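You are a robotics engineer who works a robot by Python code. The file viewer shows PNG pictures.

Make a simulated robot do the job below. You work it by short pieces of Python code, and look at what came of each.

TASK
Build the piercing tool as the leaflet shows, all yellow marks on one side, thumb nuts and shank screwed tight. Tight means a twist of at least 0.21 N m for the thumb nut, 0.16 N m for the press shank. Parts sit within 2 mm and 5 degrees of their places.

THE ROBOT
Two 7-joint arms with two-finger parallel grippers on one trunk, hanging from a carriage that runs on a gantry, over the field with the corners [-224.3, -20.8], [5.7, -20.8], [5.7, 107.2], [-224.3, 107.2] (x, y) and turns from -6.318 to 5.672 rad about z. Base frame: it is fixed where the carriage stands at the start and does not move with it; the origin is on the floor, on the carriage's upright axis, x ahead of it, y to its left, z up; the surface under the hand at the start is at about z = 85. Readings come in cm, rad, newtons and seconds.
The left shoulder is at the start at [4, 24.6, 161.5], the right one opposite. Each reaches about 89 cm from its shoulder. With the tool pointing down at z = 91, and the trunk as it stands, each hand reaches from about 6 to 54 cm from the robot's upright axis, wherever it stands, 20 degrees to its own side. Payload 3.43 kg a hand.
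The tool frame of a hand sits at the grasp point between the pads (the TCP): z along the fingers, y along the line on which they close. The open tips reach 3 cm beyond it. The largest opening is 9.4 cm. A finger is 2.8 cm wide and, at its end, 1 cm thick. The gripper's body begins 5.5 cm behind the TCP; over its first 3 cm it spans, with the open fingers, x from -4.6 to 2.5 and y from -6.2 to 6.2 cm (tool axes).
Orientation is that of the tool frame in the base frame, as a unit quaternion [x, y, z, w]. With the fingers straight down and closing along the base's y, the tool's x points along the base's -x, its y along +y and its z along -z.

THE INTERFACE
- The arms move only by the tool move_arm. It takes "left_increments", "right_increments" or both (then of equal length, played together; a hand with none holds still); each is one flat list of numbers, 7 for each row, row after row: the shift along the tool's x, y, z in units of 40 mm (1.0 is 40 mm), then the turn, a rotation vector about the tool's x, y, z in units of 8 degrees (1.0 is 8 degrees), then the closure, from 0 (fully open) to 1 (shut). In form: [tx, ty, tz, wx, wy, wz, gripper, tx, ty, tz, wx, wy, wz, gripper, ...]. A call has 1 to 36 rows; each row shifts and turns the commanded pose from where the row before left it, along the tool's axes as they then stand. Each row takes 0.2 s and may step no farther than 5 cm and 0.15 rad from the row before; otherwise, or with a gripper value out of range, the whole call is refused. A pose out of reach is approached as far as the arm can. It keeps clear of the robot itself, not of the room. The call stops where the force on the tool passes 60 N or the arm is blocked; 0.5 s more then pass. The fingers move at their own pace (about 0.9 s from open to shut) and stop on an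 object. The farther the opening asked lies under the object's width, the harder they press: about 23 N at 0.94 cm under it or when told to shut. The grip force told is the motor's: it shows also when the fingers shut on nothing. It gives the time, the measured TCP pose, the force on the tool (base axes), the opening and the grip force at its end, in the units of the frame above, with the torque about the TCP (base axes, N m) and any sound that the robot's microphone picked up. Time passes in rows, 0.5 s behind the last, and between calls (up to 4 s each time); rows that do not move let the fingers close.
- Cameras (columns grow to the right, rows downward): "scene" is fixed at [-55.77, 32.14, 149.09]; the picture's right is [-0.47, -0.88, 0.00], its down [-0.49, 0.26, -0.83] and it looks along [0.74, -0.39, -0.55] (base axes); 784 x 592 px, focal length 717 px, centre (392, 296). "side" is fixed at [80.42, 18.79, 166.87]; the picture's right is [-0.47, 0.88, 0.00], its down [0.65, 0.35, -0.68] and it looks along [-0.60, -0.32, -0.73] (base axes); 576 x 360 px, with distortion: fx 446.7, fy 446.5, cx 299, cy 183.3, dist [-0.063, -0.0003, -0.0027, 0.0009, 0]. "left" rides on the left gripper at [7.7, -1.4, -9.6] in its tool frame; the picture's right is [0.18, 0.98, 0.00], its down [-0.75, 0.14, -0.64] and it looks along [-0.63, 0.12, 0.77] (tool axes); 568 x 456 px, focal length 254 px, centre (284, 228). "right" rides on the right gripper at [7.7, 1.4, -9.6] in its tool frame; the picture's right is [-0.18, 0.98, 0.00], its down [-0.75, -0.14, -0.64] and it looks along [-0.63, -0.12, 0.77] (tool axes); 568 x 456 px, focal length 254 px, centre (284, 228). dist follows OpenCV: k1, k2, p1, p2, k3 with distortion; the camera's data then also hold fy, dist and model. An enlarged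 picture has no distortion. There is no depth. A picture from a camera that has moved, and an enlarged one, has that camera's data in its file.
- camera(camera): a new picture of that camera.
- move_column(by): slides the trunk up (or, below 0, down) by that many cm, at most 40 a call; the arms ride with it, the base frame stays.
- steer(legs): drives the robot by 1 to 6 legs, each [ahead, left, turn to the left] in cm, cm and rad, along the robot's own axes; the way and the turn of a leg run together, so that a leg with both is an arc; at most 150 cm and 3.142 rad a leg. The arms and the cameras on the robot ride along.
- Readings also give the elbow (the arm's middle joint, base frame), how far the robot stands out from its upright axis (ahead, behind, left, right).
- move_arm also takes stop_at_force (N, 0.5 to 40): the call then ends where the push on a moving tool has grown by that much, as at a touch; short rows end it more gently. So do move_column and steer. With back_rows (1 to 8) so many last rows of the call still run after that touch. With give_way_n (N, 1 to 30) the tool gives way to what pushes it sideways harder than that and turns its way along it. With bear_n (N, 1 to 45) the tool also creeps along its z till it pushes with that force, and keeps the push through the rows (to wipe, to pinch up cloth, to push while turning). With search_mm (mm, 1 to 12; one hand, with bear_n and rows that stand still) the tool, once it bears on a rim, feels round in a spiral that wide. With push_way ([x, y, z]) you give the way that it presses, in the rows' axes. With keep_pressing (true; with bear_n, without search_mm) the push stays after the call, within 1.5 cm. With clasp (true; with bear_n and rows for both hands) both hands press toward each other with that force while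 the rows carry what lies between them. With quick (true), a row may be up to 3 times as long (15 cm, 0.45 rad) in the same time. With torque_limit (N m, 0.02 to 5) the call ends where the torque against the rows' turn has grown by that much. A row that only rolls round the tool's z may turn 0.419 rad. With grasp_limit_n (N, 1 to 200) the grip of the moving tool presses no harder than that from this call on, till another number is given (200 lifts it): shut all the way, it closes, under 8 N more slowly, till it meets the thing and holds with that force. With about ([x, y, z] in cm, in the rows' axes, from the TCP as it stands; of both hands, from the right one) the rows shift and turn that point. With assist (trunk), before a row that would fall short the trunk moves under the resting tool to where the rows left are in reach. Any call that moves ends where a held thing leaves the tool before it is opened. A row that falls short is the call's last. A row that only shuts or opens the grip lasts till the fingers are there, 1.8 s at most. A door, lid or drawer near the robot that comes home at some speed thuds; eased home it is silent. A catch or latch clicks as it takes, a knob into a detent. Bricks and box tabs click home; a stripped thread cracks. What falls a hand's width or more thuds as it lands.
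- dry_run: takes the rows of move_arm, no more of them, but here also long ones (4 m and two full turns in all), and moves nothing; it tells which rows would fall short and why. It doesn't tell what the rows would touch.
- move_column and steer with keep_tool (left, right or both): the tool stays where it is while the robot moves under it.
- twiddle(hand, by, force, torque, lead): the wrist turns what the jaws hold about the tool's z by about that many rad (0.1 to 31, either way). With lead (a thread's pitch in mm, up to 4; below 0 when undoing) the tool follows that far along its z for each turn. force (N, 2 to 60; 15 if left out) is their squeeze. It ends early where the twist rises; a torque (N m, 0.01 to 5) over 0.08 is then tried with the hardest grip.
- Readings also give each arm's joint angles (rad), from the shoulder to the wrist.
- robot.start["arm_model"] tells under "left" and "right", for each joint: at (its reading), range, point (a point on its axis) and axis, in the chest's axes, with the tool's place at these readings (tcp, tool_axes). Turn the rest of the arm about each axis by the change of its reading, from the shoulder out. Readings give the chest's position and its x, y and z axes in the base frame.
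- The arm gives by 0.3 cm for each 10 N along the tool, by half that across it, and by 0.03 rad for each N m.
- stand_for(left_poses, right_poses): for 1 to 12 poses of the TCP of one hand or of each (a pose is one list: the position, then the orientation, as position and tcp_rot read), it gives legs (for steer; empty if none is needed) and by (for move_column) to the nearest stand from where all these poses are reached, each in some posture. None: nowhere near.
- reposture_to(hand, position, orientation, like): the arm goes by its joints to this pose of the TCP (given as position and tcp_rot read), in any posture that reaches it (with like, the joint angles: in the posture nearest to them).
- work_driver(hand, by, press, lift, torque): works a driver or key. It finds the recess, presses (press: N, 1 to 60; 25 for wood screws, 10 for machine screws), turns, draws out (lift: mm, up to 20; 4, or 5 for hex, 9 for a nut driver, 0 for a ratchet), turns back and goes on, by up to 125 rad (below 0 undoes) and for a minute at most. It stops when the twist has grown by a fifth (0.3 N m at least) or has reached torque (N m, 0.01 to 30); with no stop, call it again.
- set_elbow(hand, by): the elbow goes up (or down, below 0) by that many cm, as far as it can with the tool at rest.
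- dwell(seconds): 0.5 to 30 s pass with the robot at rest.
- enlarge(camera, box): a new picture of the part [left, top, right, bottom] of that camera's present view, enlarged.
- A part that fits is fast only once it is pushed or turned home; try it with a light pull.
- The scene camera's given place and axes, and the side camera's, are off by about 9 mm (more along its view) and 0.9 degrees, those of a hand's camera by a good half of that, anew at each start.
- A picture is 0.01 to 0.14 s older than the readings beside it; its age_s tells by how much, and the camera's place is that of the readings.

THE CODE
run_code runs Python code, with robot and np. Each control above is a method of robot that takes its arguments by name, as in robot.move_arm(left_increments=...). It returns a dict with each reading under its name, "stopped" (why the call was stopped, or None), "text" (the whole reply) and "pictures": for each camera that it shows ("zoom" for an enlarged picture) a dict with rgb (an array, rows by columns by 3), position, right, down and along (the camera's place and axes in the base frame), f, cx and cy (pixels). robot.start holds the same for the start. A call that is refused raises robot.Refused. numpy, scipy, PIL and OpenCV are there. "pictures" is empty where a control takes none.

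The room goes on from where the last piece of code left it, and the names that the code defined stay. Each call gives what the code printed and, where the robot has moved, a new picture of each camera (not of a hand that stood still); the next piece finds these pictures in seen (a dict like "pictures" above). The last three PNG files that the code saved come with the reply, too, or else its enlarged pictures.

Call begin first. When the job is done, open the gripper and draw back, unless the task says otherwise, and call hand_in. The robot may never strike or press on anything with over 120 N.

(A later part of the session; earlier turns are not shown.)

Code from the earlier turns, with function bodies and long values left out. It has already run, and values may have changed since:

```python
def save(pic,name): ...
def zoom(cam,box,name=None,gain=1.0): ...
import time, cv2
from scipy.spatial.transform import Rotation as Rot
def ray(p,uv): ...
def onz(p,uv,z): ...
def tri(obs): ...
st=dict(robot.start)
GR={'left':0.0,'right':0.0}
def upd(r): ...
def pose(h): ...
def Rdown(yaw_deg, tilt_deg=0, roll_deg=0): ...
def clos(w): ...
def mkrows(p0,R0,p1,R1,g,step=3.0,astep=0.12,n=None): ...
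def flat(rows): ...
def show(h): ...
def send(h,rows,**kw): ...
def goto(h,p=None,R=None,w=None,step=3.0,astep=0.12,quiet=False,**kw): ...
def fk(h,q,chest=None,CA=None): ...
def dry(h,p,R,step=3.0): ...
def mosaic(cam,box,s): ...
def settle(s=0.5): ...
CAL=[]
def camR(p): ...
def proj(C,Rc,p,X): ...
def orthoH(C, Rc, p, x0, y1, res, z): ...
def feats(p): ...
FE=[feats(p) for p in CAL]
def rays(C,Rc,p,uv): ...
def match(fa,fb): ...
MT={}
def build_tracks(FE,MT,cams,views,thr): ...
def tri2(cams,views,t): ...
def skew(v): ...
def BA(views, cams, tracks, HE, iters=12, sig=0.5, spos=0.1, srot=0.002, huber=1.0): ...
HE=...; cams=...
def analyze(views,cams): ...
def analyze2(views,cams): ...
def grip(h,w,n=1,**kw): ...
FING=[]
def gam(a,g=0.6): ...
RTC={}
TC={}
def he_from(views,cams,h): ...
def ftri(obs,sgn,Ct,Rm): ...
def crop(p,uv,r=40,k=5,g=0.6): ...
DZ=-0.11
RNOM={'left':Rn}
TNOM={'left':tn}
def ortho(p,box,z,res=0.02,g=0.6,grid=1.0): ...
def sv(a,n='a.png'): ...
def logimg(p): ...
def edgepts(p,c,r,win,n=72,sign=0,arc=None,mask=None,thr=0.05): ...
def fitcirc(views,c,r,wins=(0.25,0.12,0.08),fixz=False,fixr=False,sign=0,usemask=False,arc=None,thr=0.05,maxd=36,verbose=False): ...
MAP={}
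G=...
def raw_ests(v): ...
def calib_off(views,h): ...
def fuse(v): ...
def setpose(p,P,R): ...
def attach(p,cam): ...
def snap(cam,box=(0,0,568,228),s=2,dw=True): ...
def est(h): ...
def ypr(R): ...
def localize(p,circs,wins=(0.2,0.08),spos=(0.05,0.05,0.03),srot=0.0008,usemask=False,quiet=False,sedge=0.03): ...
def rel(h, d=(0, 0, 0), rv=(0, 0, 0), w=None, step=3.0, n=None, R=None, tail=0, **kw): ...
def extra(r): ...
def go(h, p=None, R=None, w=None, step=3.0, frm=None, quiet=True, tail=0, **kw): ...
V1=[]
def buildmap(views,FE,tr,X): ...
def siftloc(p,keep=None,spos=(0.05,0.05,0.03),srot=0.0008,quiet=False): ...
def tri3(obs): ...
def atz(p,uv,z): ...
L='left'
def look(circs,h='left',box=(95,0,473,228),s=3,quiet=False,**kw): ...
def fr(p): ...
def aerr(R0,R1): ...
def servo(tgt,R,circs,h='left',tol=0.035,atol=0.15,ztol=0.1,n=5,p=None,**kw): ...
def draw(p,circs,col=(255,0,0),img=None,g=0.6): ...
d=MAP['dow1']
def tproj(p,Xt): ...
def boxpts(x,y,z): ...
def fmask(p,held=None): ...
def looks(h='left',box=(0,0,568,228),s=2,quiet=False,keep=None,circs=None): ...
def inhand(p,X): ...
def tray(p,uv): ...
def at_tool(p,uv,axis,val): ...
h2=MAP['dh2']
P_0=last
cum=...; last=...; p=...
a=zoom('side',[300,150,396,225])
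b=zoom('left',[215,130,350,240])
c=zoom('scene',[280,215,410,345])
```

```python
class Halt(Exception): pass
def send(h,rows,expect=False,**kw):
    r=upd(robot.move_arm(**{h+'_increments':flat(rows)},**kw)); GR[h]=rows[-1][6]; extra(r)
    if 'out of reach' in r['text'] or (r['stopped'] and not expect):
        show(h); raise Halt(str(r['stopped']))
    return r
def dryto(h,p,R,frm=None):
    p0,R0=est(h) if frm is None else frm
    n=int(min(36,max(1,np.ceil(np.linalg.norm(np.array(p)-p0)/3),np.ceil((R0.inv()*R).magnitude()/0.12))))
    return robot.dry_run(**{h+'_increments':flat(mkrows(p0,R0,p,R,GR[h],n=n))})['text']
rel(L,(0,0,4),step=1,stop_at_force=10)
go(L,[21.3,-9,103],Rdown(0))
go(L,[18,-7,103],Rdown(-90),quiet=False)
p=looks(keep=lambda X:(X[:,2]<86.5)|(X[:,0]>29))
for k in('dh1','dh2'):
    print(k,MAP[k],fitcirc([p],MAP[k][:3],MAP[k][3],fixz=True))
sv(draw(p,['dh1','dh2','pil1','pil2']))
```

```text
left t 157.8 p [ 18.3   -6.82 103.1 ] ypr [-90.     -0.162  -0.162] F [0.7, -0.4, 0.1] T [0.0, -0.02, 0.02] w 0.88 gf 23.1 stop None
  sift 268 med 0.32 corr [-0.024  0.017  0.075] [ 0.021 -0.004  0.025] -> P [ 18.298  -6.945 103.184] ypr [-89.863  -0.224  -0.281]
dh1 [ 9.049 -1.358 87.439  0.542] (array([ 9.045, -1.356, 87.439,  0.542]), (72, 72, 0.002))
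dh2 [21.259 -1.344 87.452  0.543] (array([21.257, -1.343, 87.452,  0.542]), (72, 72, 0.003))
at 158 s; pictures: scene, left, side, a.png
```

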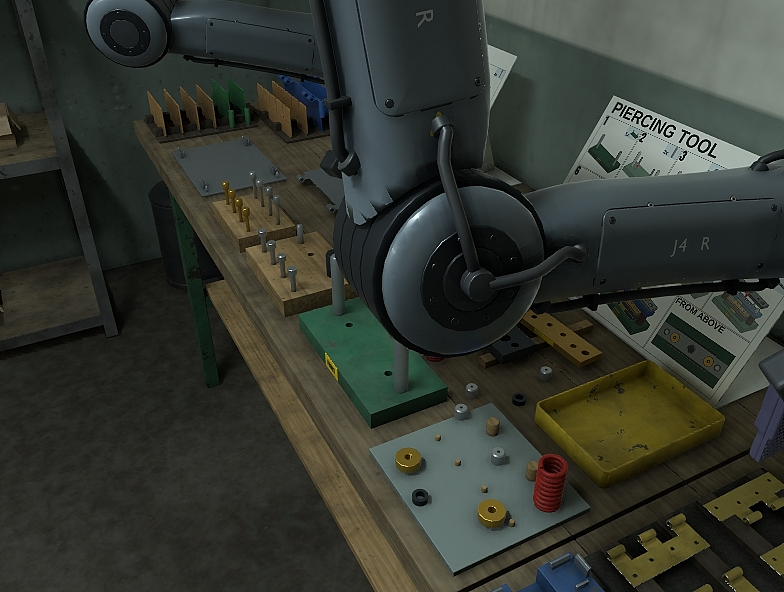

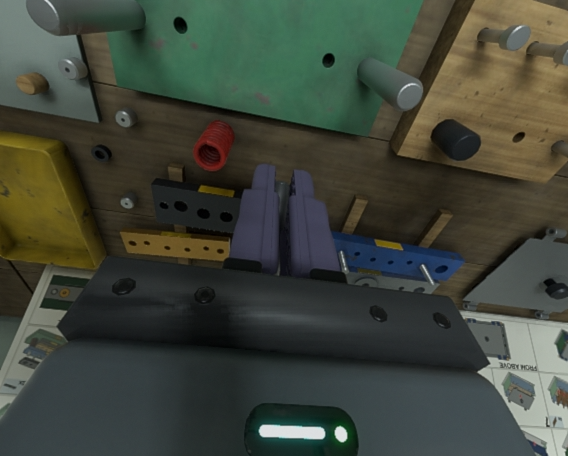

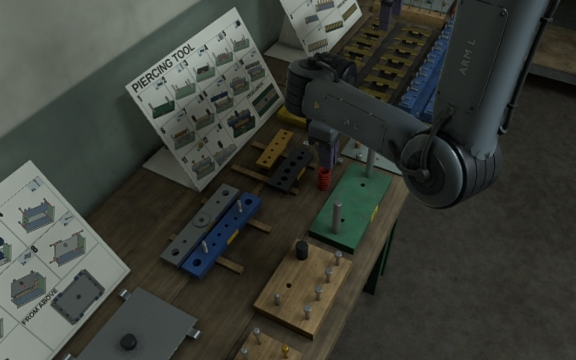

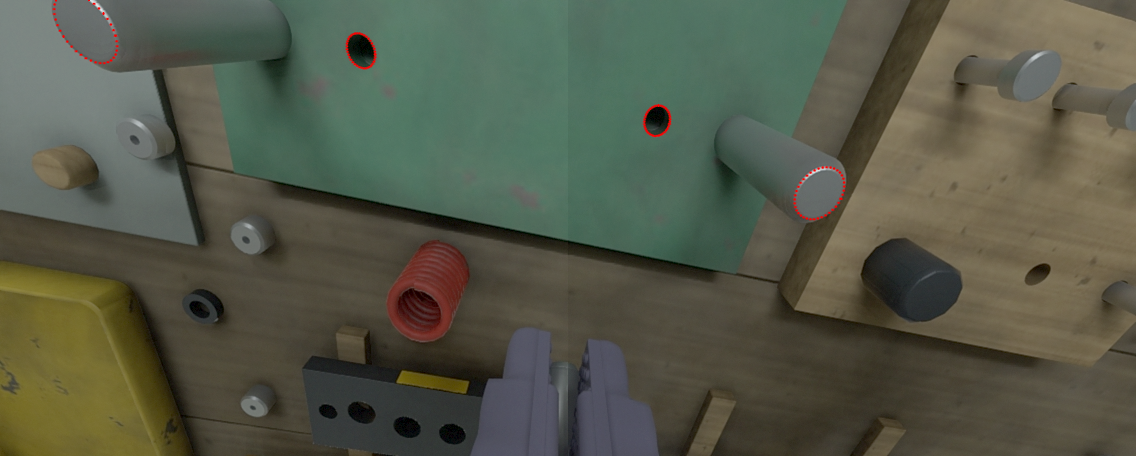

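```python
Rr_='right'
go(L,[22,-12,103.5],Rdown(-90));go(L,[42,-14,103.5],Rdown(-90),quiet=False)
CALR=[]
for p,yaw,tl in [([-20,-12,104],-90,0),([-8,-8,103],-90,0),([2,-10,103],-90,0),([10,-18,102],-90,0),([12,-10,104],-90,0),([12,-14,104],-45,0),([12,-12,104],0,0),([2,-14,103],0,0),([0,-16,103],-60,0),([-2,-12,103],-135,0),([2,-18,103],-170,0),([-8,-10,103],-175,0),([-8,-2,103],-90,0)]:
    R=Rdown(yaw,tl,0)
    t=dry(Rr_,p,R)
    if 'every row' not in t: print('skip',p,yaw,t); continue
    r=goto(Rr_,p,R)
    CALR.append(snap(Rr_))
FINGR=[]
for w in (9.4,3.0):
    grip(Rr_,w); p=snap(Rr_,(130,130,430,250),4); FINGR.append(p)
grip(Rr_,9.4)
sv(gam(np.vstack([FINGR[0]['rgb'],FINGR[1]['rgb']])))
```

```text
left t 161.1 p [ 41.99 -13.87 103.58] ypr [-90.      0.162   0.162] F [0.0, -0.4, -0.7] T [-0.01, 0.01, -0.02] w 0.88 gf 23.2 stop None
right t 162.9 p [-20.16 -11.99 103.89] ypr [-89.838  -0.      0.162] F [-0.6, 0.3, -0.2] T [0.02, -0.02, 0.0] w 9.4 gf 0.0 stop None
right t 164.8 p [ -7.72  -7.97 103.  ] ypr [-90.      0.     -0.324] F [-0.2, 0.6, 0.6] T [0.01, -0.04, 0.0] w 9.4 gf 0.0 stop None
right t 166.5 p [  1.7   -9.92 103.05] ypr [-90.162  -0.081  -0.243] F [-0.2, 0.0, 0.5] T [-0.01, -0.01, -0.03] w 9.4 gf 0.1 stop None
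right t 169.4 p [  9.8  -18.09 102.12] ypr [-89.595  -0.082   0.243] F [-0.3, 0.7, -0.7] T [-0.01, 0.02, 0.02] w 9.4 gf 0.1 stop None
right t 171.0 p [ 12.03  -9.83 104.05] ypr [-90.243  -0.081  -0.243] F [-0.8, -0.7, -1.0] T [-0.02, 0.05, 0.01] w 9.4 gf 0.1 stop None
right t 173.2 p [ 12.13 -14.13 103.88] ypr [-44.922  -0.044  -0.106] F [0.6, -0.4, -0.5] T [-0.01, -0.03, -0.02] w 9.4 gf 0.0 stop None
right t 175.4 p [ 12.17 -11.85 104.06] ypr [ 0.114  0.23  -0.344] F [-0.3, 0.0, -0.5] T [-0.01, 0.05, -0.03] w 9.4 gf 0.2 stop None
right t 177.2 p [  1.91 -14.23 102.85] ypr [-0.115 -0.114  0.229] F [0.1, -0.7, -0.2] T [0.02, 0.0, -0.01] w 9.4 gf 0.1 stop None
right t 179.9 p [  0.07 -15.97 103.16] ypr [-60.158  -0.115  -0.198] F [0.0, 0.0, 0.3] T [-0.02, 0.01, 0.01] w 9.4 gf 0.1 stop None
right t 182.9 p [ -2.01 -12.05 102.93] ypr [-134.822    0.168    0.194] F [-0.2, 0.2, 0.4] T [-0.01, 0.02, 0.0] w 9.4 gf 0.0 stop None
right t 185.0 p [  2.12 -18.01 102.92] ypr [-170.711    0.361   -0.201] F [0.4, -0.1, -0.3] T [0.0, -0.03, -0.04] w 9.4 gf 0.1 stop None
right t 186.9 p [ -8.23 -10.04 103.36] ypr [-174.842   -0.234    0.104] F [0.1, 0.7, 0.8] T [-0.02, -0.01, 0.01] w 9.4 gf 0.0 stop None
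right t 190.3 p [ -8.11  -1.82 102.83] ypr [-89.838   0.     -0.162] F [-0.5, 0.0, -1.1] T [-0.02, 0.0, 0.0] w 9.4 gf 0.1 stop None
at 195 s; pictures: scene, right, left, side, a.png
```

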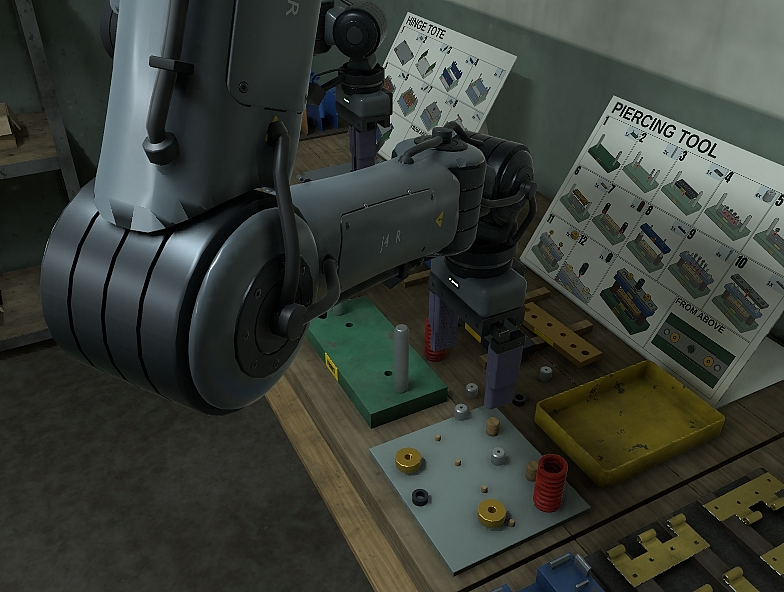

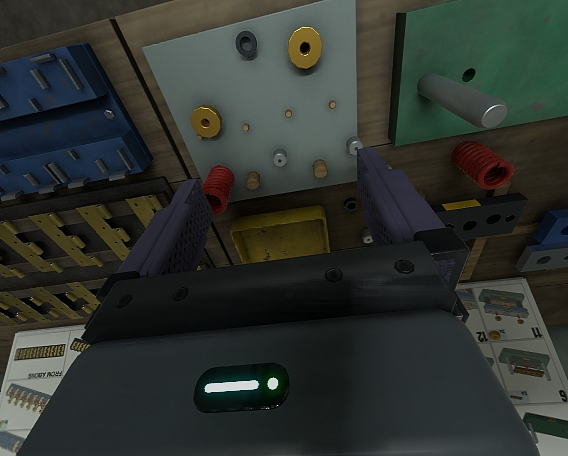

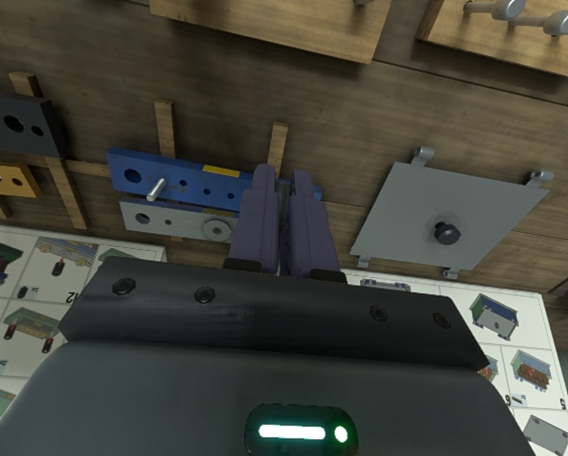

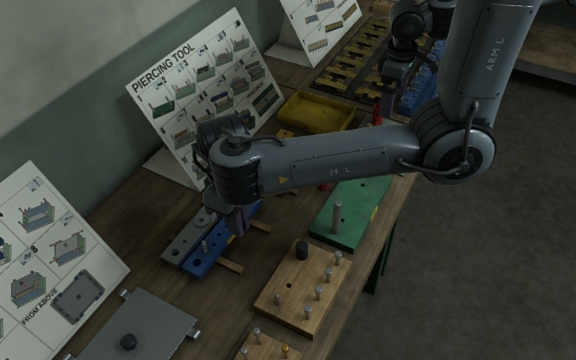

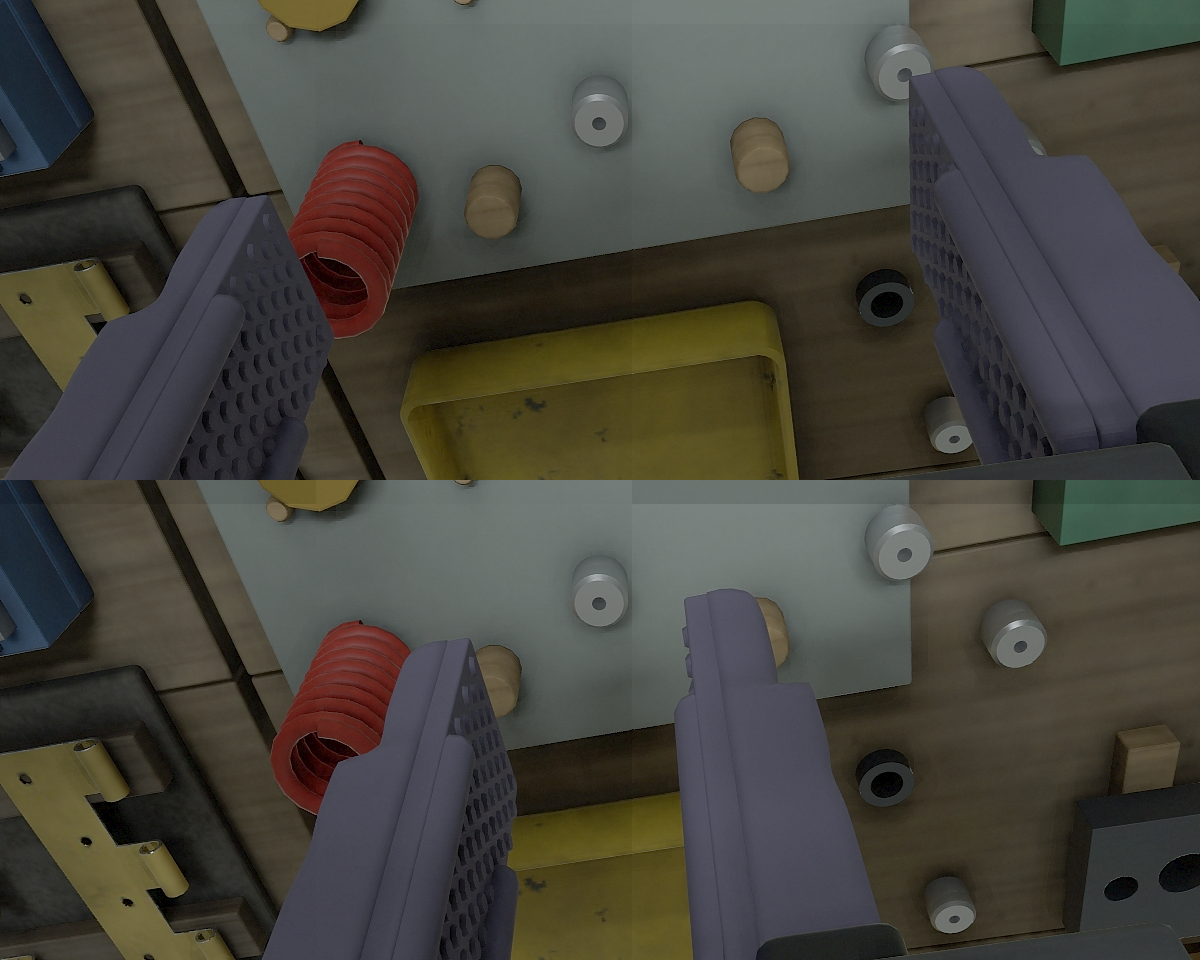

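```python
Rn_r,_,tn_r=he_from(CALR,[(None,camR(v)) for v in CALR],'right');RTC['right']=Rn_r;TC['right']=tn_r;RNOM['right']=Rn_r;TNOM['right']=tn_r
ALL=CAL+V1+CALR
t0=time.time()
for p in ALL[len(FE):]: FE.append(feats(p))
for a in range(len(ALL)):
    for b in range(max(a+1,len(CAL)),len(ALL)):
        i,j=match(FE[a],FE[b])
        if len(i)>=8: MT[a,b]=(i,j)
cams2=list(cams)+[(p['C']-[0,0,DZ],p['R']) for p in V1]+[(np.array(p['position']),camR(p)) for p in CALR]
HE['right']=np.zeros(6)
for thr in(1.2,0.12,0.06):
    tr2=build_tracks(FE,MT,cams2,ALL,thr)
    cams2,HE,X2,tr2,sd=BA(ALL,cams2,tr2,HE,spos=0.07,srot=0.0012)
m=(X2[:,0]>16)&(X2[:,0]<30)&(X2[:,1]>-18)&(X2[:,1]<-10);print('table',np.median(X2[m,2]),time.time()-t0)
for h in('left','right'):
    idx=[i for i,v in enumerate(ALL) if v['cam']==h]
    Rs=[];D=[]
    for i in idx:
        v=ALL[i];E=raw_ests(v);Rs.append(E[1][1]);D.append(cams2[i][0]-(0.27*E[0][0]+0.3*E[1][0]+0.43*E[2][0]))
    A=np.vstack([np.hstack([R,np.eye(3)[:,:2]]) for R in Rs]);dd=np.array(D).ravel();x=np.linalg.lstsq(A,dd,rcond=None)[0];print(h,x,(dd-A@x).reshape(-1,3).std(0))
    _,Rm_,_=he_from(ALL,cams2,h);print(Rm_.T);
    if h=='left':
        Ct=x[:3];print(ftri([(FING[0],(265,90)),(FING[1],(394,111)),(FING[2],(503,131))],-1,Ct,Rm_),ftri([(FING[0],(946,210)),(FING[1],(833,190)),(FING[2],(730,172))],1,Ct,Rm_),ftri([(FING[0],(879,358)),(FING[2],(684,325))],1,Ct,Rm_))
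    else:
        Ct=x[:3];print(ftri([(FINGR[0],(267,196)),(FINGR[1],(470,159))],-1,Ct,Rm_),ftri([(FINGR[0],(910,76)),(FINGR[1],(685,118))],1,Ct,Rm_),ftri([(FINGR[0],(333,338)),(FINGR[1],(516,308))],-1,Ct,Rm_))
```

```text
tracks 1852 obs 9586 median err 0.5011383809513479 HE {'left': array([ 0.142,  0.257, -0.271,  0.004,  0.006,  0.   ]), 'right': array([ 0.429,  0.58 , -1.065, -0.002, -0.008,  0.007])} sd [0.018 0.085 0.102 0.    0.001 0.001 0.025 0.088 0.104 0.001 0.001 0.001]
tracks 1818 obs 9527 median err 0.46784919948685033 HE {'left': array([ 0.137,  0.263, -0.273,  0.004,  0.006,  0.   ]), 'right': array([ 0.42 ,  0.584, -1.063, -0.002, -0.007,  0.007])} sd [0.018 0.085 0.102 0.    0.001 0.001 0.025 0.088 0.104 0.    0.001 0.001]
tracks 1628 obs 8651 median err 0.4272071601518264 HE {'left': array([ 0.138,  0.246, -0.255,  0.004,  0.006,  0.   ]), 'right': array([ 0.414,  0.567, -1.044, -0.002, -0.007,  0.007])} sd [0.018 0.085 0.102 0.    0.001 0.001 0.025 0.088 0.104 0.    0.001 0.001]
table 85.12818379823273 63.7282600402832
left [  7.635  -1.308 -10.029  -0.042  -0.069] [0.037 0.033 0.03 ]
[[ 0.188  0.982 -0.005]
 [-0.756  0.142 -0.639]
 [-0.627  0.124  0.769]]
(array([ 1.289, -0.106,  3.044]), [0.009, 0.014, 0.005]) (array([1.37 , 0.081, 2.818]), [0.004, 0.001, 0.003]) (array([-1.301,  0.046,  2.76 ]), [0.024, 0.024])
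right [  7.774   1.875 -10.803  -0.006  -0.057] [0.028 0.023 0.026]
[[-0.194  0.981  0.002]
 [-0.751 -0.147 -0.644]
 [-0.631 -0.126  0.765]]
(array([ 1.371, -0.054,  2.755]), [0.001, 0.001]) (array([1.356, 0.069, 2.848]), [0.005, 0.005]) (array([-1.37 , -0.085,  2.791]), [0.001, 0.001])
at 195 s; pictures: none, as the robot has not moved
```

```python
DZ=-0.128
for v,c in zip(ALL,cams2): v['C']=c[0]+[0,0,DZ];v['R']=c[1];v.pop('_m',None)
for h in('left','right'): RTC[h]=he_from(ALL,cams2,h)[1]
TC['left']=np.array([7.66,-1.31,-9.96]);TC['right']=np.array([7.775,1.87,-10.60])
for h in('left','right'): calib_off(ALL,h)
MAPX=X2+[0,0,DZ];MD,MX=buildmap(ALL,FE,tr2,MAPX)
G.update({'st_a':(0.8,-27.35,87.17,.54),'st1':(2.8,-26.9,87.17,.44),'st2':(5.5,-27.35,87.17,.44),'st3':(8.29,-27.19,87.17,.44),'st4':(10.95,-26.41,87.17,.44),'st_b':(12.97,-26.58,87.17,.54),'gr_b':(45.8,-29.3,87.38,.93),'gr2':(42.6,-29.3,87.38,.47)})
for k,g in G.items():
    if k.startswith('pil'): continue
    x,q=fitcirc(ALL,g[:3],g[3],usemask=True,wins=(0.3,0.15,0.08));print(k,x,q,'' if MAP.get(k) is None or x is None else x-MAP[k]);MAP[k]=x
for k in('dow1','dow2','shank','pu2','pu3','pu4'):
    x,q=fitcirc(V1,MAP[k][:3],MAP[k][3],wins=(0.1,0.05),usemask=True);print(k,x,q);MAP[k]=x
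sv(np.hstack([ortho(CALR[-1],(-20,6,-24,8),86.8,0.04),ortho(CALR[1],(-20,6,-24,8),86.8,0.04)]))
```

```text
0 [-0.067 -0.076 -0.042] [0.066 0.058 0.064] [-0.006 -0.001  0.002] [0.069 0.072 0.064]
1 [-0.02  -0.043 -0.039] [0.059 0.081 0.046] [ 0.005 -0.009 -0.019] [0.045 0.042 0.053]
2 [-0.03  -0.123 -0.084] [0.043 0.046 0.046] [-0.016 -0.     0.004] [0.055 0.063 0.063]
0 [ 0.014 -0.046  0.058] [0.07  0.047 0.044] [-0.01   0.022 -0.   ] [0.074 0.055 0.093]
1 [ 0.01  -0.019  0.058] [0.08  0.053 0.037] [ 0.001 -0.004 -0.   ] [0.037 0.039 0.034]
2 [-0.02  -0.09   0.098] [0.042 0.031 0.036] [ 0.043  0.007 -0.007] [0.058 0.066 0.05 ]
dh1 [ 9.097 -1.383 87.434  0.547] (864, 867, 0.0073) [ 0.048 -0.025 -0.005  0.005]
dh2 [21.283 -1.388 87.448  0.543] (919, 921, 0.0049) [ 0.024 -0.044 -0.004 -0.   ]
die_a [  6.092 -19.363  87.762   0.554] (1144, 1158, 0.0078) [0.033 0.025 0.015 0.004]
die1 [  8.091 -19.066  87.759   0.836] (1249, 1283, 0.0083) [0.027 0.014 0.002 0.002]
die2 [ 10.788 -19.666  87.758   0.836] (1251, 1280, 0.0072) [0.021 0.011 0.001 0.   ]
die3 [ 13.585 -19.664  87.763   0.837] (1408, 1445, 0.0069) [ 0.01   0.004 -0.01   0.001]
die4 [ 16.282 -19.063  87.769   0.836] (1368, 1414, 0.0074) [ 0.006 -0.001 -0.009 -0.   ]
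die_b [ 18.281 -19.362  87.768   0.551] (1405, 1440, 0.0072) [ 0.002 -0.003 -0.008  0.001]
st_a [  0.811 -27.341  87.162   0.55 ] (501, 504, 0.0057) 
st1 [  2.784 -26.921  87.153   0.452] (525, 525, 0.0064) 
st3 [  8.301 -27.168  87.147   0.448] (585, 588, 0.0062) [ 0.007  0.025 -0.022  0.007]
st4 [ 10.953 -26.387  87.161   0.446] (897, 911, 0.0055) [ 0.004  0.021 -0.008  0.004]
st_b [ 12.967 -26.559  87.161   0.544] (903, 903, 0.0057) [-0.     0.018 -0.009  0.004]
bl_a [ 26.666 -22.88   87.772   0.932] (1008, 1008, 0.0032) [-0.022 -0.002  0.003 -0.002]
bl1 [ 32.164 -22.747  87.771   0.435] (500, 519, 0.0034) [-0.036 -0.009  0.007 -0.   ]
bl2 [ 34.838 -23.423  87.777   0.434] (360, 360, 0.0024) [-0.044 -0.01   0.009 -0.001]
bl3 [ 37.628 -23.505  87.787   0.435] (360, 360, 0.0029) [-0.058 -0.01   0.021 -0.001]
bl4 [ 40.337 -22.986  87.791   0.436] (360, 360, 0.0032) [-0.066 -0.013  0.024 -0.001]
bl_b [ 45.814 -23.452  87.793   0.933] (360, 360, 0.0052) [-0.084 -0.022  0.019 -0.002]
gr_a [ 26.557 -29.352  87.38    0.928] (411, 412, 0.0033) [-0.031  0.013  0.001 -0.002]
gr1 [ 29.751 -29.347  87.391   0.469] (216, 216, 0.0026) [-0.039  0.009  0.004 -0.001]
gr_b None None 
grc [ 36.14  -29.355  87.78    0.628] (185, 185, 0.0023) [-0.044 -0.026 -0.039 -0.001]
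st2 [  5.509 -27.343  87.157   0.452] (563, 563, 0.0063) 
gr2 None None 
dow1 [41.643 -3.901 91.325  0.368] (255, 256, 0.0046)
dow2 [46.139 -3.904 91.318  0.371] (225, 225, 0.0053)
shank [34.118 -4.923 91.795  1.147] (171, 196, 0.0162)
pu2 [37.155  2.587 91.961  0.617] (204, 204, 0.0017)
pu3 [41.648  2.585 91.965  0.618] (193, 232, 0.0022)
pu4 [46.135  2.579 91.9    0.695] (197, 201, 0.0026)
at 195 s; pictures: a.png
```

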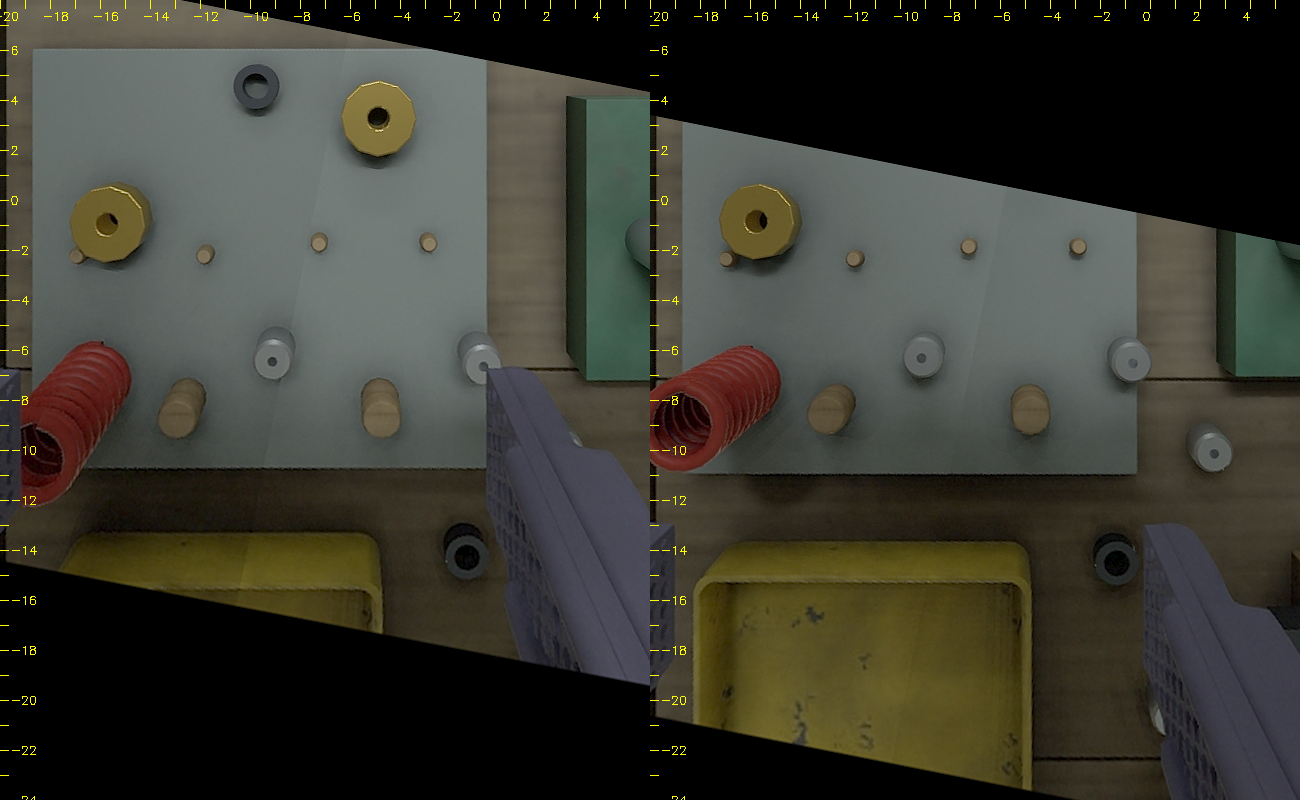

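```python
def Ry(a): return Rot.from_euler('y',a,degrees=True)
def Rx(a): return Rot.from_euler('x',a,degrees=True)
def Rz(a): return Rot.from_euler('z',a,degrees=True)
Rg='right'
print(dryto(Rg,[-4,-14,107],Ry(-35)*Rdown(0)))
go(Rg,[-8,-12,104],Rdown(-60))
go(Rg,[-2,-14,106],Ry(-35)*Rdown(0),quiet=False)
go(L,[14,-13,102],Rdown(-90),quiet=False)
pl=est(L)
p=snap(Rg,(190,100,378,250),3)
sv(gam(p['rgb']))
print(pl[0],ypr(pl[1]),st['right_joint angles'],st['left_joint angles'])
```

```text
every row is in reach
right t 199.5 p [ -1.98 -14.01 105.87] ypr [  0.352 -35.165  -0.352] F [0.2, -0.1, -0.5] T [0.01, -0.01, -0.02] w 9.35 gf 0.1 stop None
left t 202.0 p [ 14.14 -13.03 102.14] ypr [-89.514  -0.163   0.161] F [0.3, -0.5, -0.3] T [0.01, 0.04, -0.04] w 0.88 gf 22.9 stop None
[ 14.127 -13.229 102.03 ] [-89.459  -0.184   0.145] [0.035, 0.353, -0.426, 1.599, -1.196, -0.614, 0.068] [-0.101, 0.119, -0.412, 1.623, -0.637, -1.459, 1.066]
at 202 s; pictures: scene, right, left, side, a.png
```

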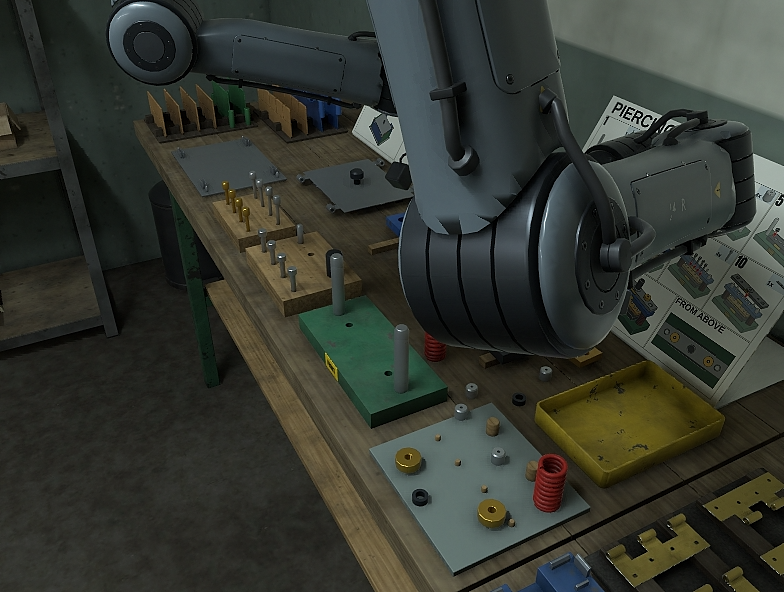

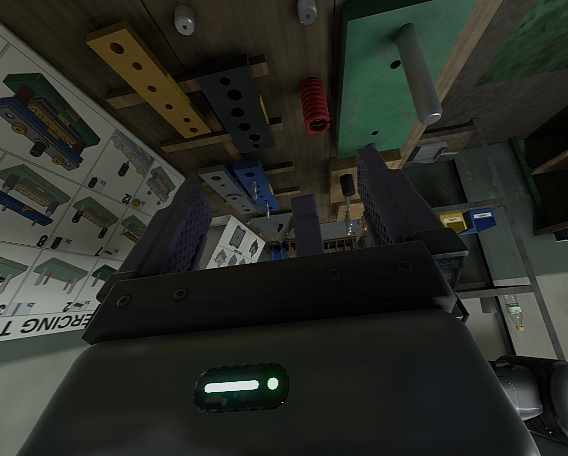

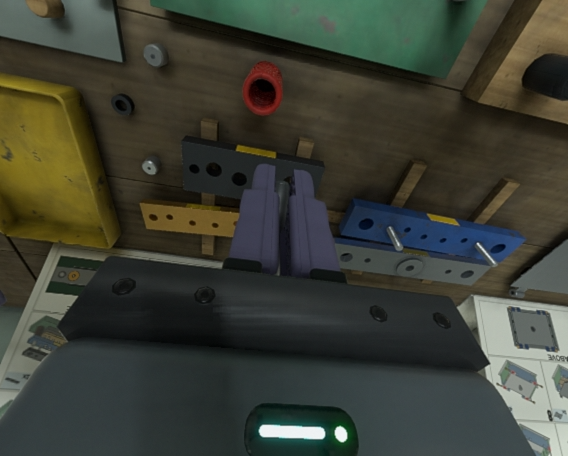

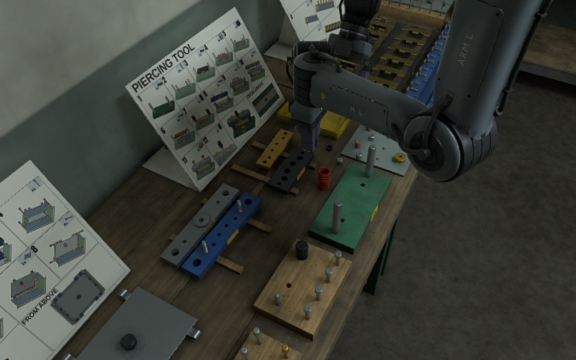

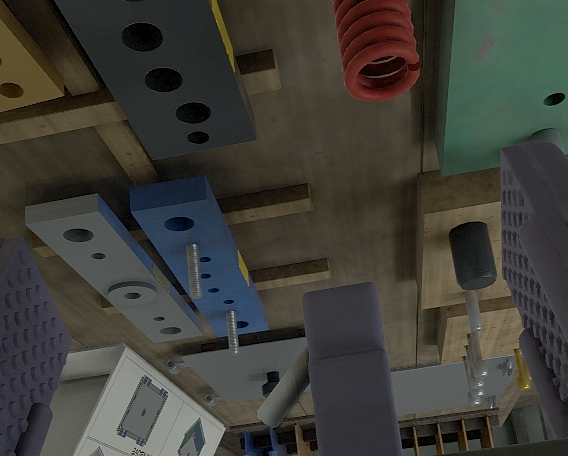

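```python
def plane_view(p,O,ex,ey,box,res=0.01,g=0.6,grid=0.5):
    # plane point = O + a*ex + b*ey ; picture: a to the right, b downward
    a0,a1,b0,b1=box
    K=np.array([[p['f'],0,p['cx']-0.5],[0,p['f'],p['cy']-0.5],[0,0,1]])
    A=np.stack([np.array(ex)*res,np.array(ey)*res,np.array(O)+a0*np.array(ex)+b0*np.array(ey)-p['C']],1)
    o=gam(cv2.warpPerspective(p['rgb'],K@p['R'].T@A,(int((a1-a0)/res),int((b1-b0)/res)),flags=cv2.INTER_CUBIC|cv2.WARP_INVERSE_MAP),g).copy()
    for a in np.arange(np.ceil(a0),a1):
        i=int(round((a-a0)/res));cv2.putText(o,'%g'%a,(i-8,14),0,0.45,(255,255,0),1)
        for b in np.arange(np.ceil(b0),b1):
            j=int(round((b-b0)/res));cv2.drawMarker(o,(i,j),(255,255,0),cv2.MARKER_CROSS,5,1)
    for b in np.arange(np.ceil(b0),b1): cv2.putText(o,'%g'%b,(2,int(round((b-b0)/res))+4),0,0.45,(255,255,0),1)
    return o
p=snap(Rg,(250,178,344,254),6)
Rm_=pl[1].as_matrix()
sv(plane_view(p,pl[0],Rm_[:,0],Rm_[:,2],(-5.5,2.5,-3.5,3.8)))
```

```text
at 203 s; pictures: scene, side, a.png
```

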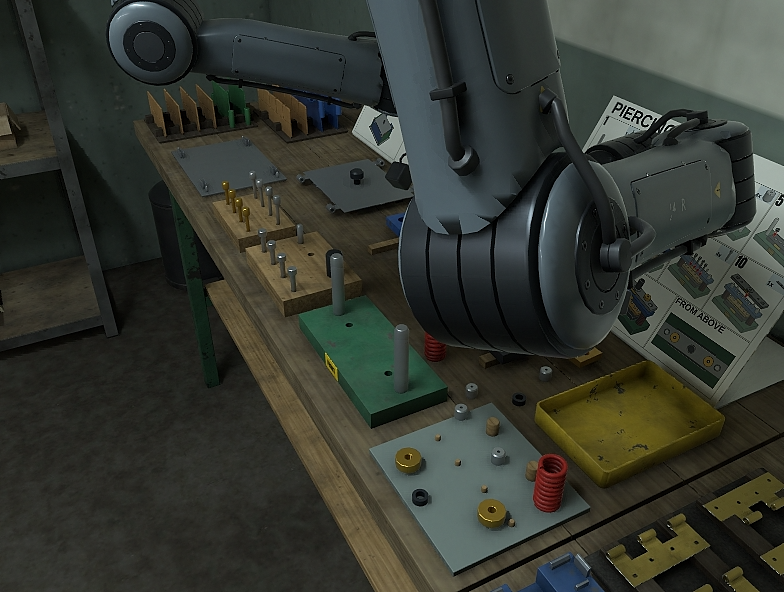

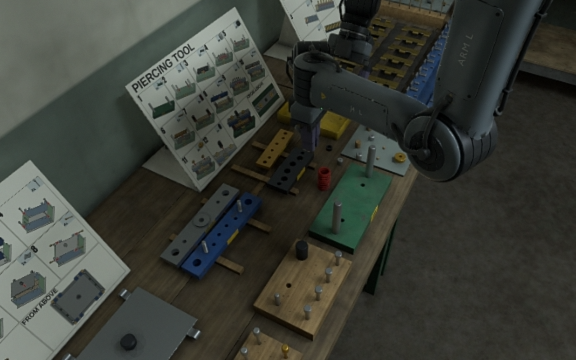

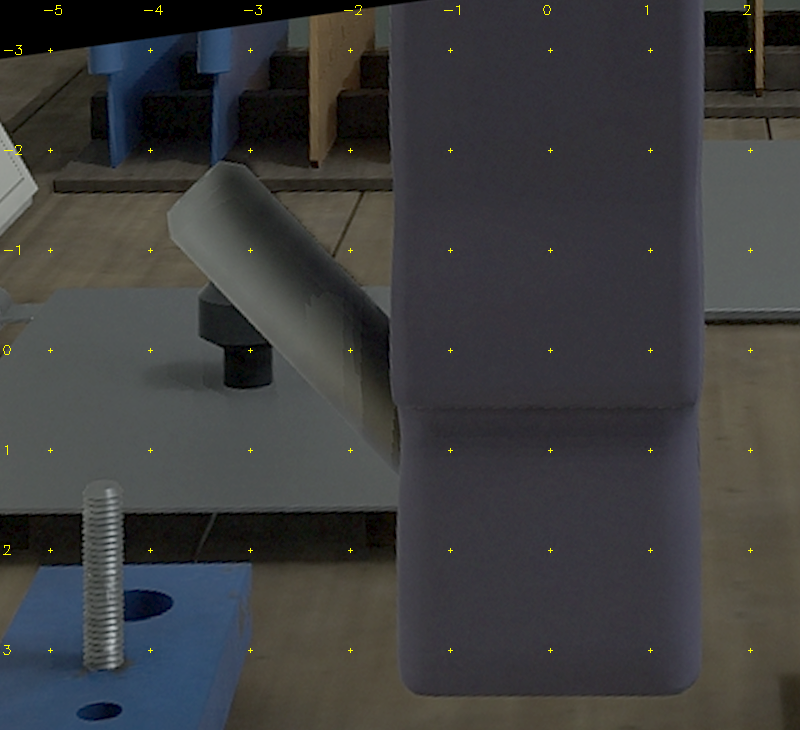

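```python
DE=np.array([-3.54,0,-1.63]);DA=np.array([0.70,0,0.714]);DA/=np.linalg.norm(DA)
RL=Ry(30)*Rdown(-180);RR=Ry(-30)*Rdown(0)
go(L,[22,-14,101],Rdown(-135))
print(dryto(L,[22,-14,97],RL))
go(L,[22,-14,97],RL,quiet=False)
settle();pl=est(L);print(pl[0],(pl[1]*RL.inv()).as_rotvec()*57.3)
def rtarget(pl,back):
    tipc=pl[0]+pl[1].apply(DE+1.75*DA)
    return tipc+RR.apply([0.35,0,-3-back])
print(rtarget(pl,0),dryto(Rg,rtarget(pl,0),RR))
go(Rg,rtarget(pl,5),RR,w=2.6,quiet=False)
p=snap(Rg,(213,120,355,234),4);sv(gam(p['rgb']))
z=zoom('side',[230,110,390,210],'b.png',1.6)
```

```text
every row is in reach
left t 206.9 p [ 22.13 -14.    97.06] ypr [-180.     -29.907    0.   ] F [-0.1, 0.2, 0.6] T [0.0, 0.01, -0.02] w 0.88 gf 23.6 stop None
[ 22.014 -14.104  96.898] [ 0.032 -0.142  0.132]
[ 18.393 -14.109 100.804] every row is in reach
right t 209.0 p [ 15.86 -14.21 105.06] ypr [ -0.29  -29.907   0.196] F [-0.4, 0.1, 0.0] T [0.0, -0.01, 0.05] w 2.66 gf 0.0 stop None
at 209 s; pictures: scene, right, left, side, a.png, b.png
```

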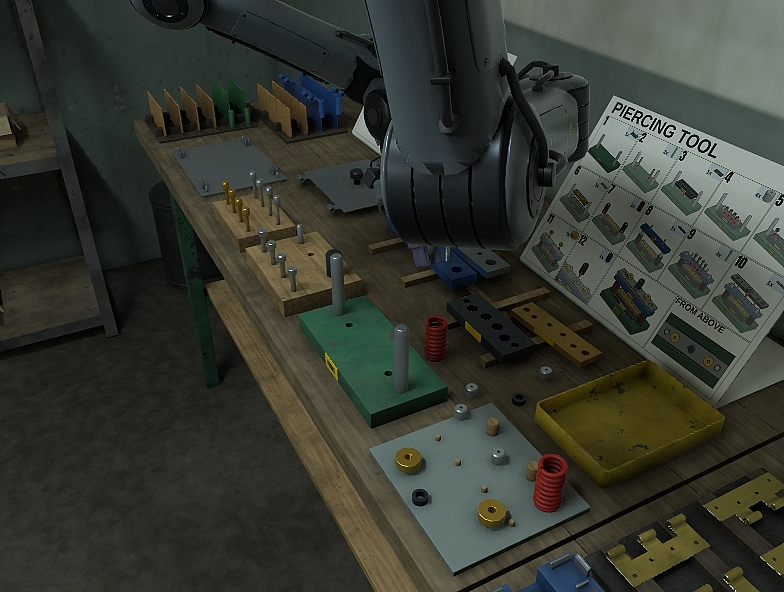

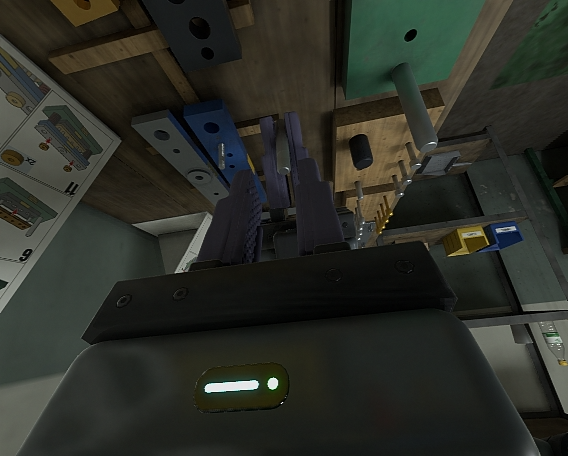

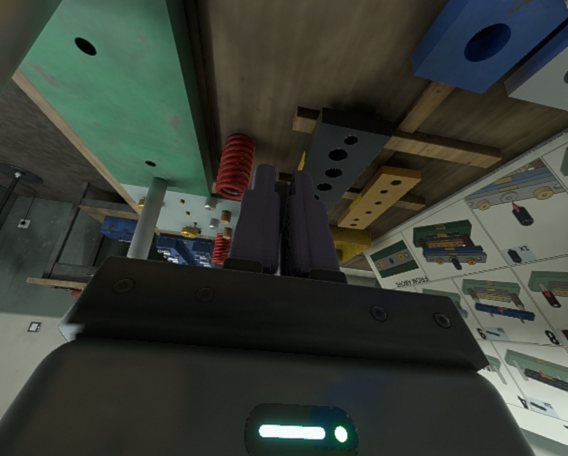

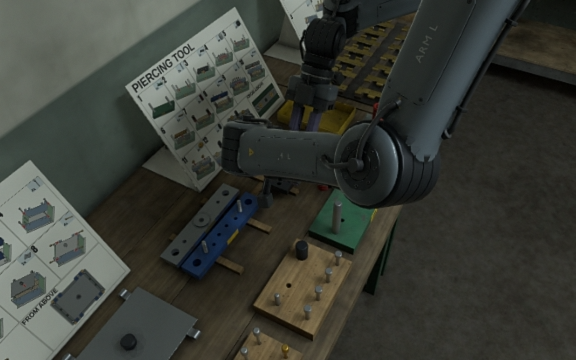

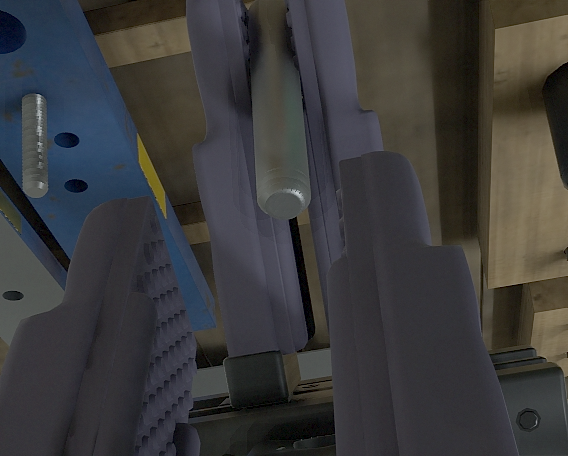

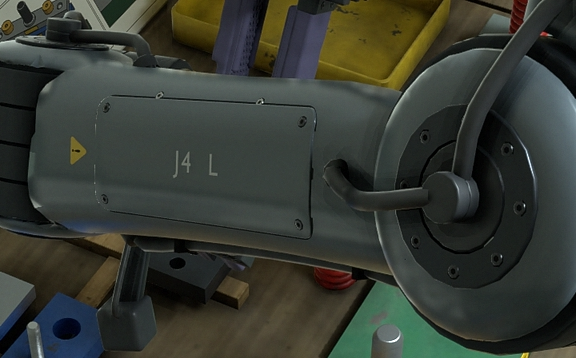

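```python
Ew=pl[0]+pl[1].apply(DE)
print('pred',proj(p['C'],p['R'],p,Ew),'seen (284,205); in right tool',inhand(p,Ew),at_tool(p,(284,205),2,inhand(p,Ew)[2]))
go(Rg,rtarget(pl,2),RR,step=1,stop_at_force=4)
p=snap(Rg,(213,120,355,234),4);print('pred',proj(p['C'],p['R'],p,Ew),inhand(p,Ew))
a1=gam(p['rgb']).copy();cv2.drawMarker(a1,tuple(int(x) for x in proj(p['C'],p['R'],p,Ew)),(255,0,0),cv2.MARKER_CROSS,9,1)
go(Rg,rtarget(pl,0),RR,step=0.5,stop_at_force=4,quiet=False)
p=snap(Rg,(213,120,355,234),4);print('pred',proj(p['C'],p['R'],p,Ew),inhand(p,Ew));show(L)
a2=gam(p['rgb']).copy();cv2.drawMarker(a2,tuple(int(x) for x in proj(p['C'],p['R'],p,Ew)),(255,0,0),cv2.MARKER_CROSS,9,1)
sv(np.hstack([a1,a2]))
```

```text
pred [280.362 202.83 ] seen (284,205); in right tool [-0.793  0.091  6.316] [-0.849  0.148  6.316]
pred [271.919 290.426] [-0.819 -0.041  3.41 ]
right t 213.0 p [ 18.58 -14.09 100.78] ypr [  0.094 -29.907   0.094] F [-0.2, 0.1, -0.8] T [0.03, 0.0, -0.01] w 2.66 gf 0.0 stop None
pred [274.538 362.252] [-0.662  0.053  1.211]
left t 213.5 p [ 22.13 -14.03  97.08] ypr [-179.838  -29.796   -0.162] F [0.2, 0.1, -0.5] T [-0.03, 0.02, 0.01] w 0.88 gf 23.0 stop None
at 213 s; pictures: scene, right, side, a.png
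```

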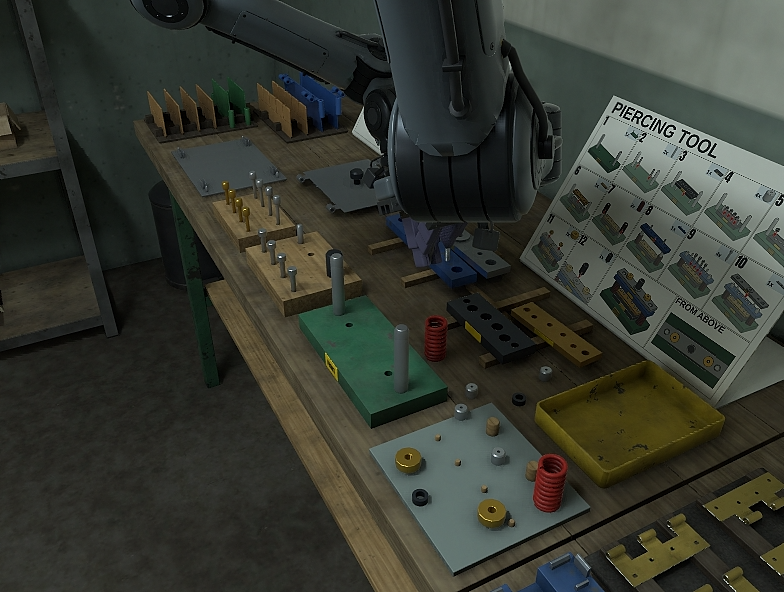

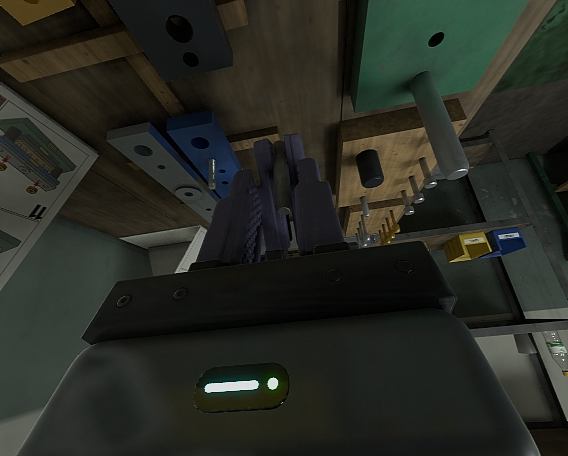

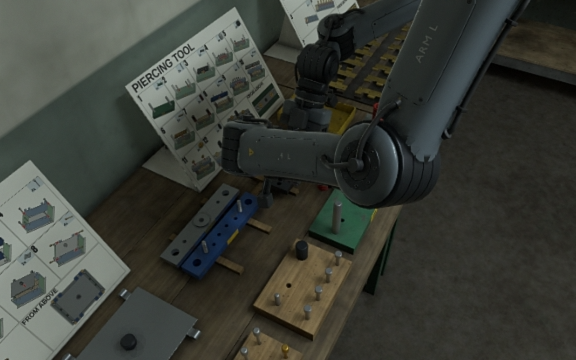

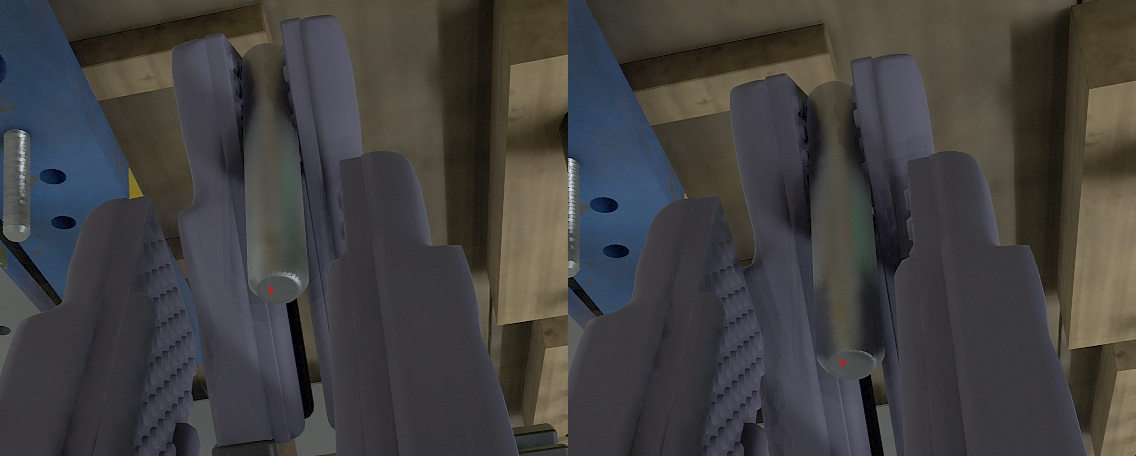

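```python
e=at_tool(p,(283,364),2,1.21);print(e)
rel(Rg,RR.apply([0,e[1],0]))
grip(Rg,0,2);show(Rg);settle();show(L)
pr=est(Rg);pl=est(L)
if 0.75<st['right_grip_width']<1.05:
    grip(L,2.4,2);show(L);show(Rg)
    rel(L,RL.apply([1.0,0,-1.0]),step=.5,stop_at_force=4)
    rel(L,RL.apply([3,0,-3]),step=1,stop_at_force=4)
    show(L)
p=snap(Rg,(213,120,355,234),4);sv(gam(p['rgb']))
print(pr[1].inv().apply(pl[0]+pl[1].apply(DE)-pr[0]),pr[1].inv().apply(pl[1].apply(DA)))
```

```text
[-0.715  0.166  1.21 ]
right t 215.1 p [ 18.6  -13.88 100.85] ypr [  0.128 -29.907  -0.034] F [-0.2, -0.4, 0.3] T [-0.06, 0.05, 0.0] w 0.87 gf 23.0 stop None
left t 215.6 p [ 22.14 -14.01  97.08] ypr [-179.966  -29.796   -0.128] F [-0.3, 1.0, -1.1] T [-0.02, -0.02, -0.06] w 0.88 gf 23.2 stop None
left t 216.7 p [ 22.13 -14.02  97.09] ypr [-179.966  -29.796   -0.128] F [0.3, 0.0, 0.2] T [0.04, 0.0, 0.0] w 2.38 gf 0.0 stop None
right t 216.7 p [ 18.6  -13.86 100.83] ypr [  0.094 -29.907   0.094] F [-0.6, -0.2, 0.2] T [0.0, 0.0, -0.03] w 0.87 gf 22.9 stop None
left t 219.9 p [ 27.45 -13.93  98.58] ypr [-180.     -29.796    0.   ] F [1.1, -0.8, -0.7] T [0.0, -0.02, 0.0] w 2.38 gf 0.0 stop None
[-0.736 -0.134  1.232] [ 0.265 -0.001  0.964]
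at 220 s; pictures: scene, right, left, side, a.png
```

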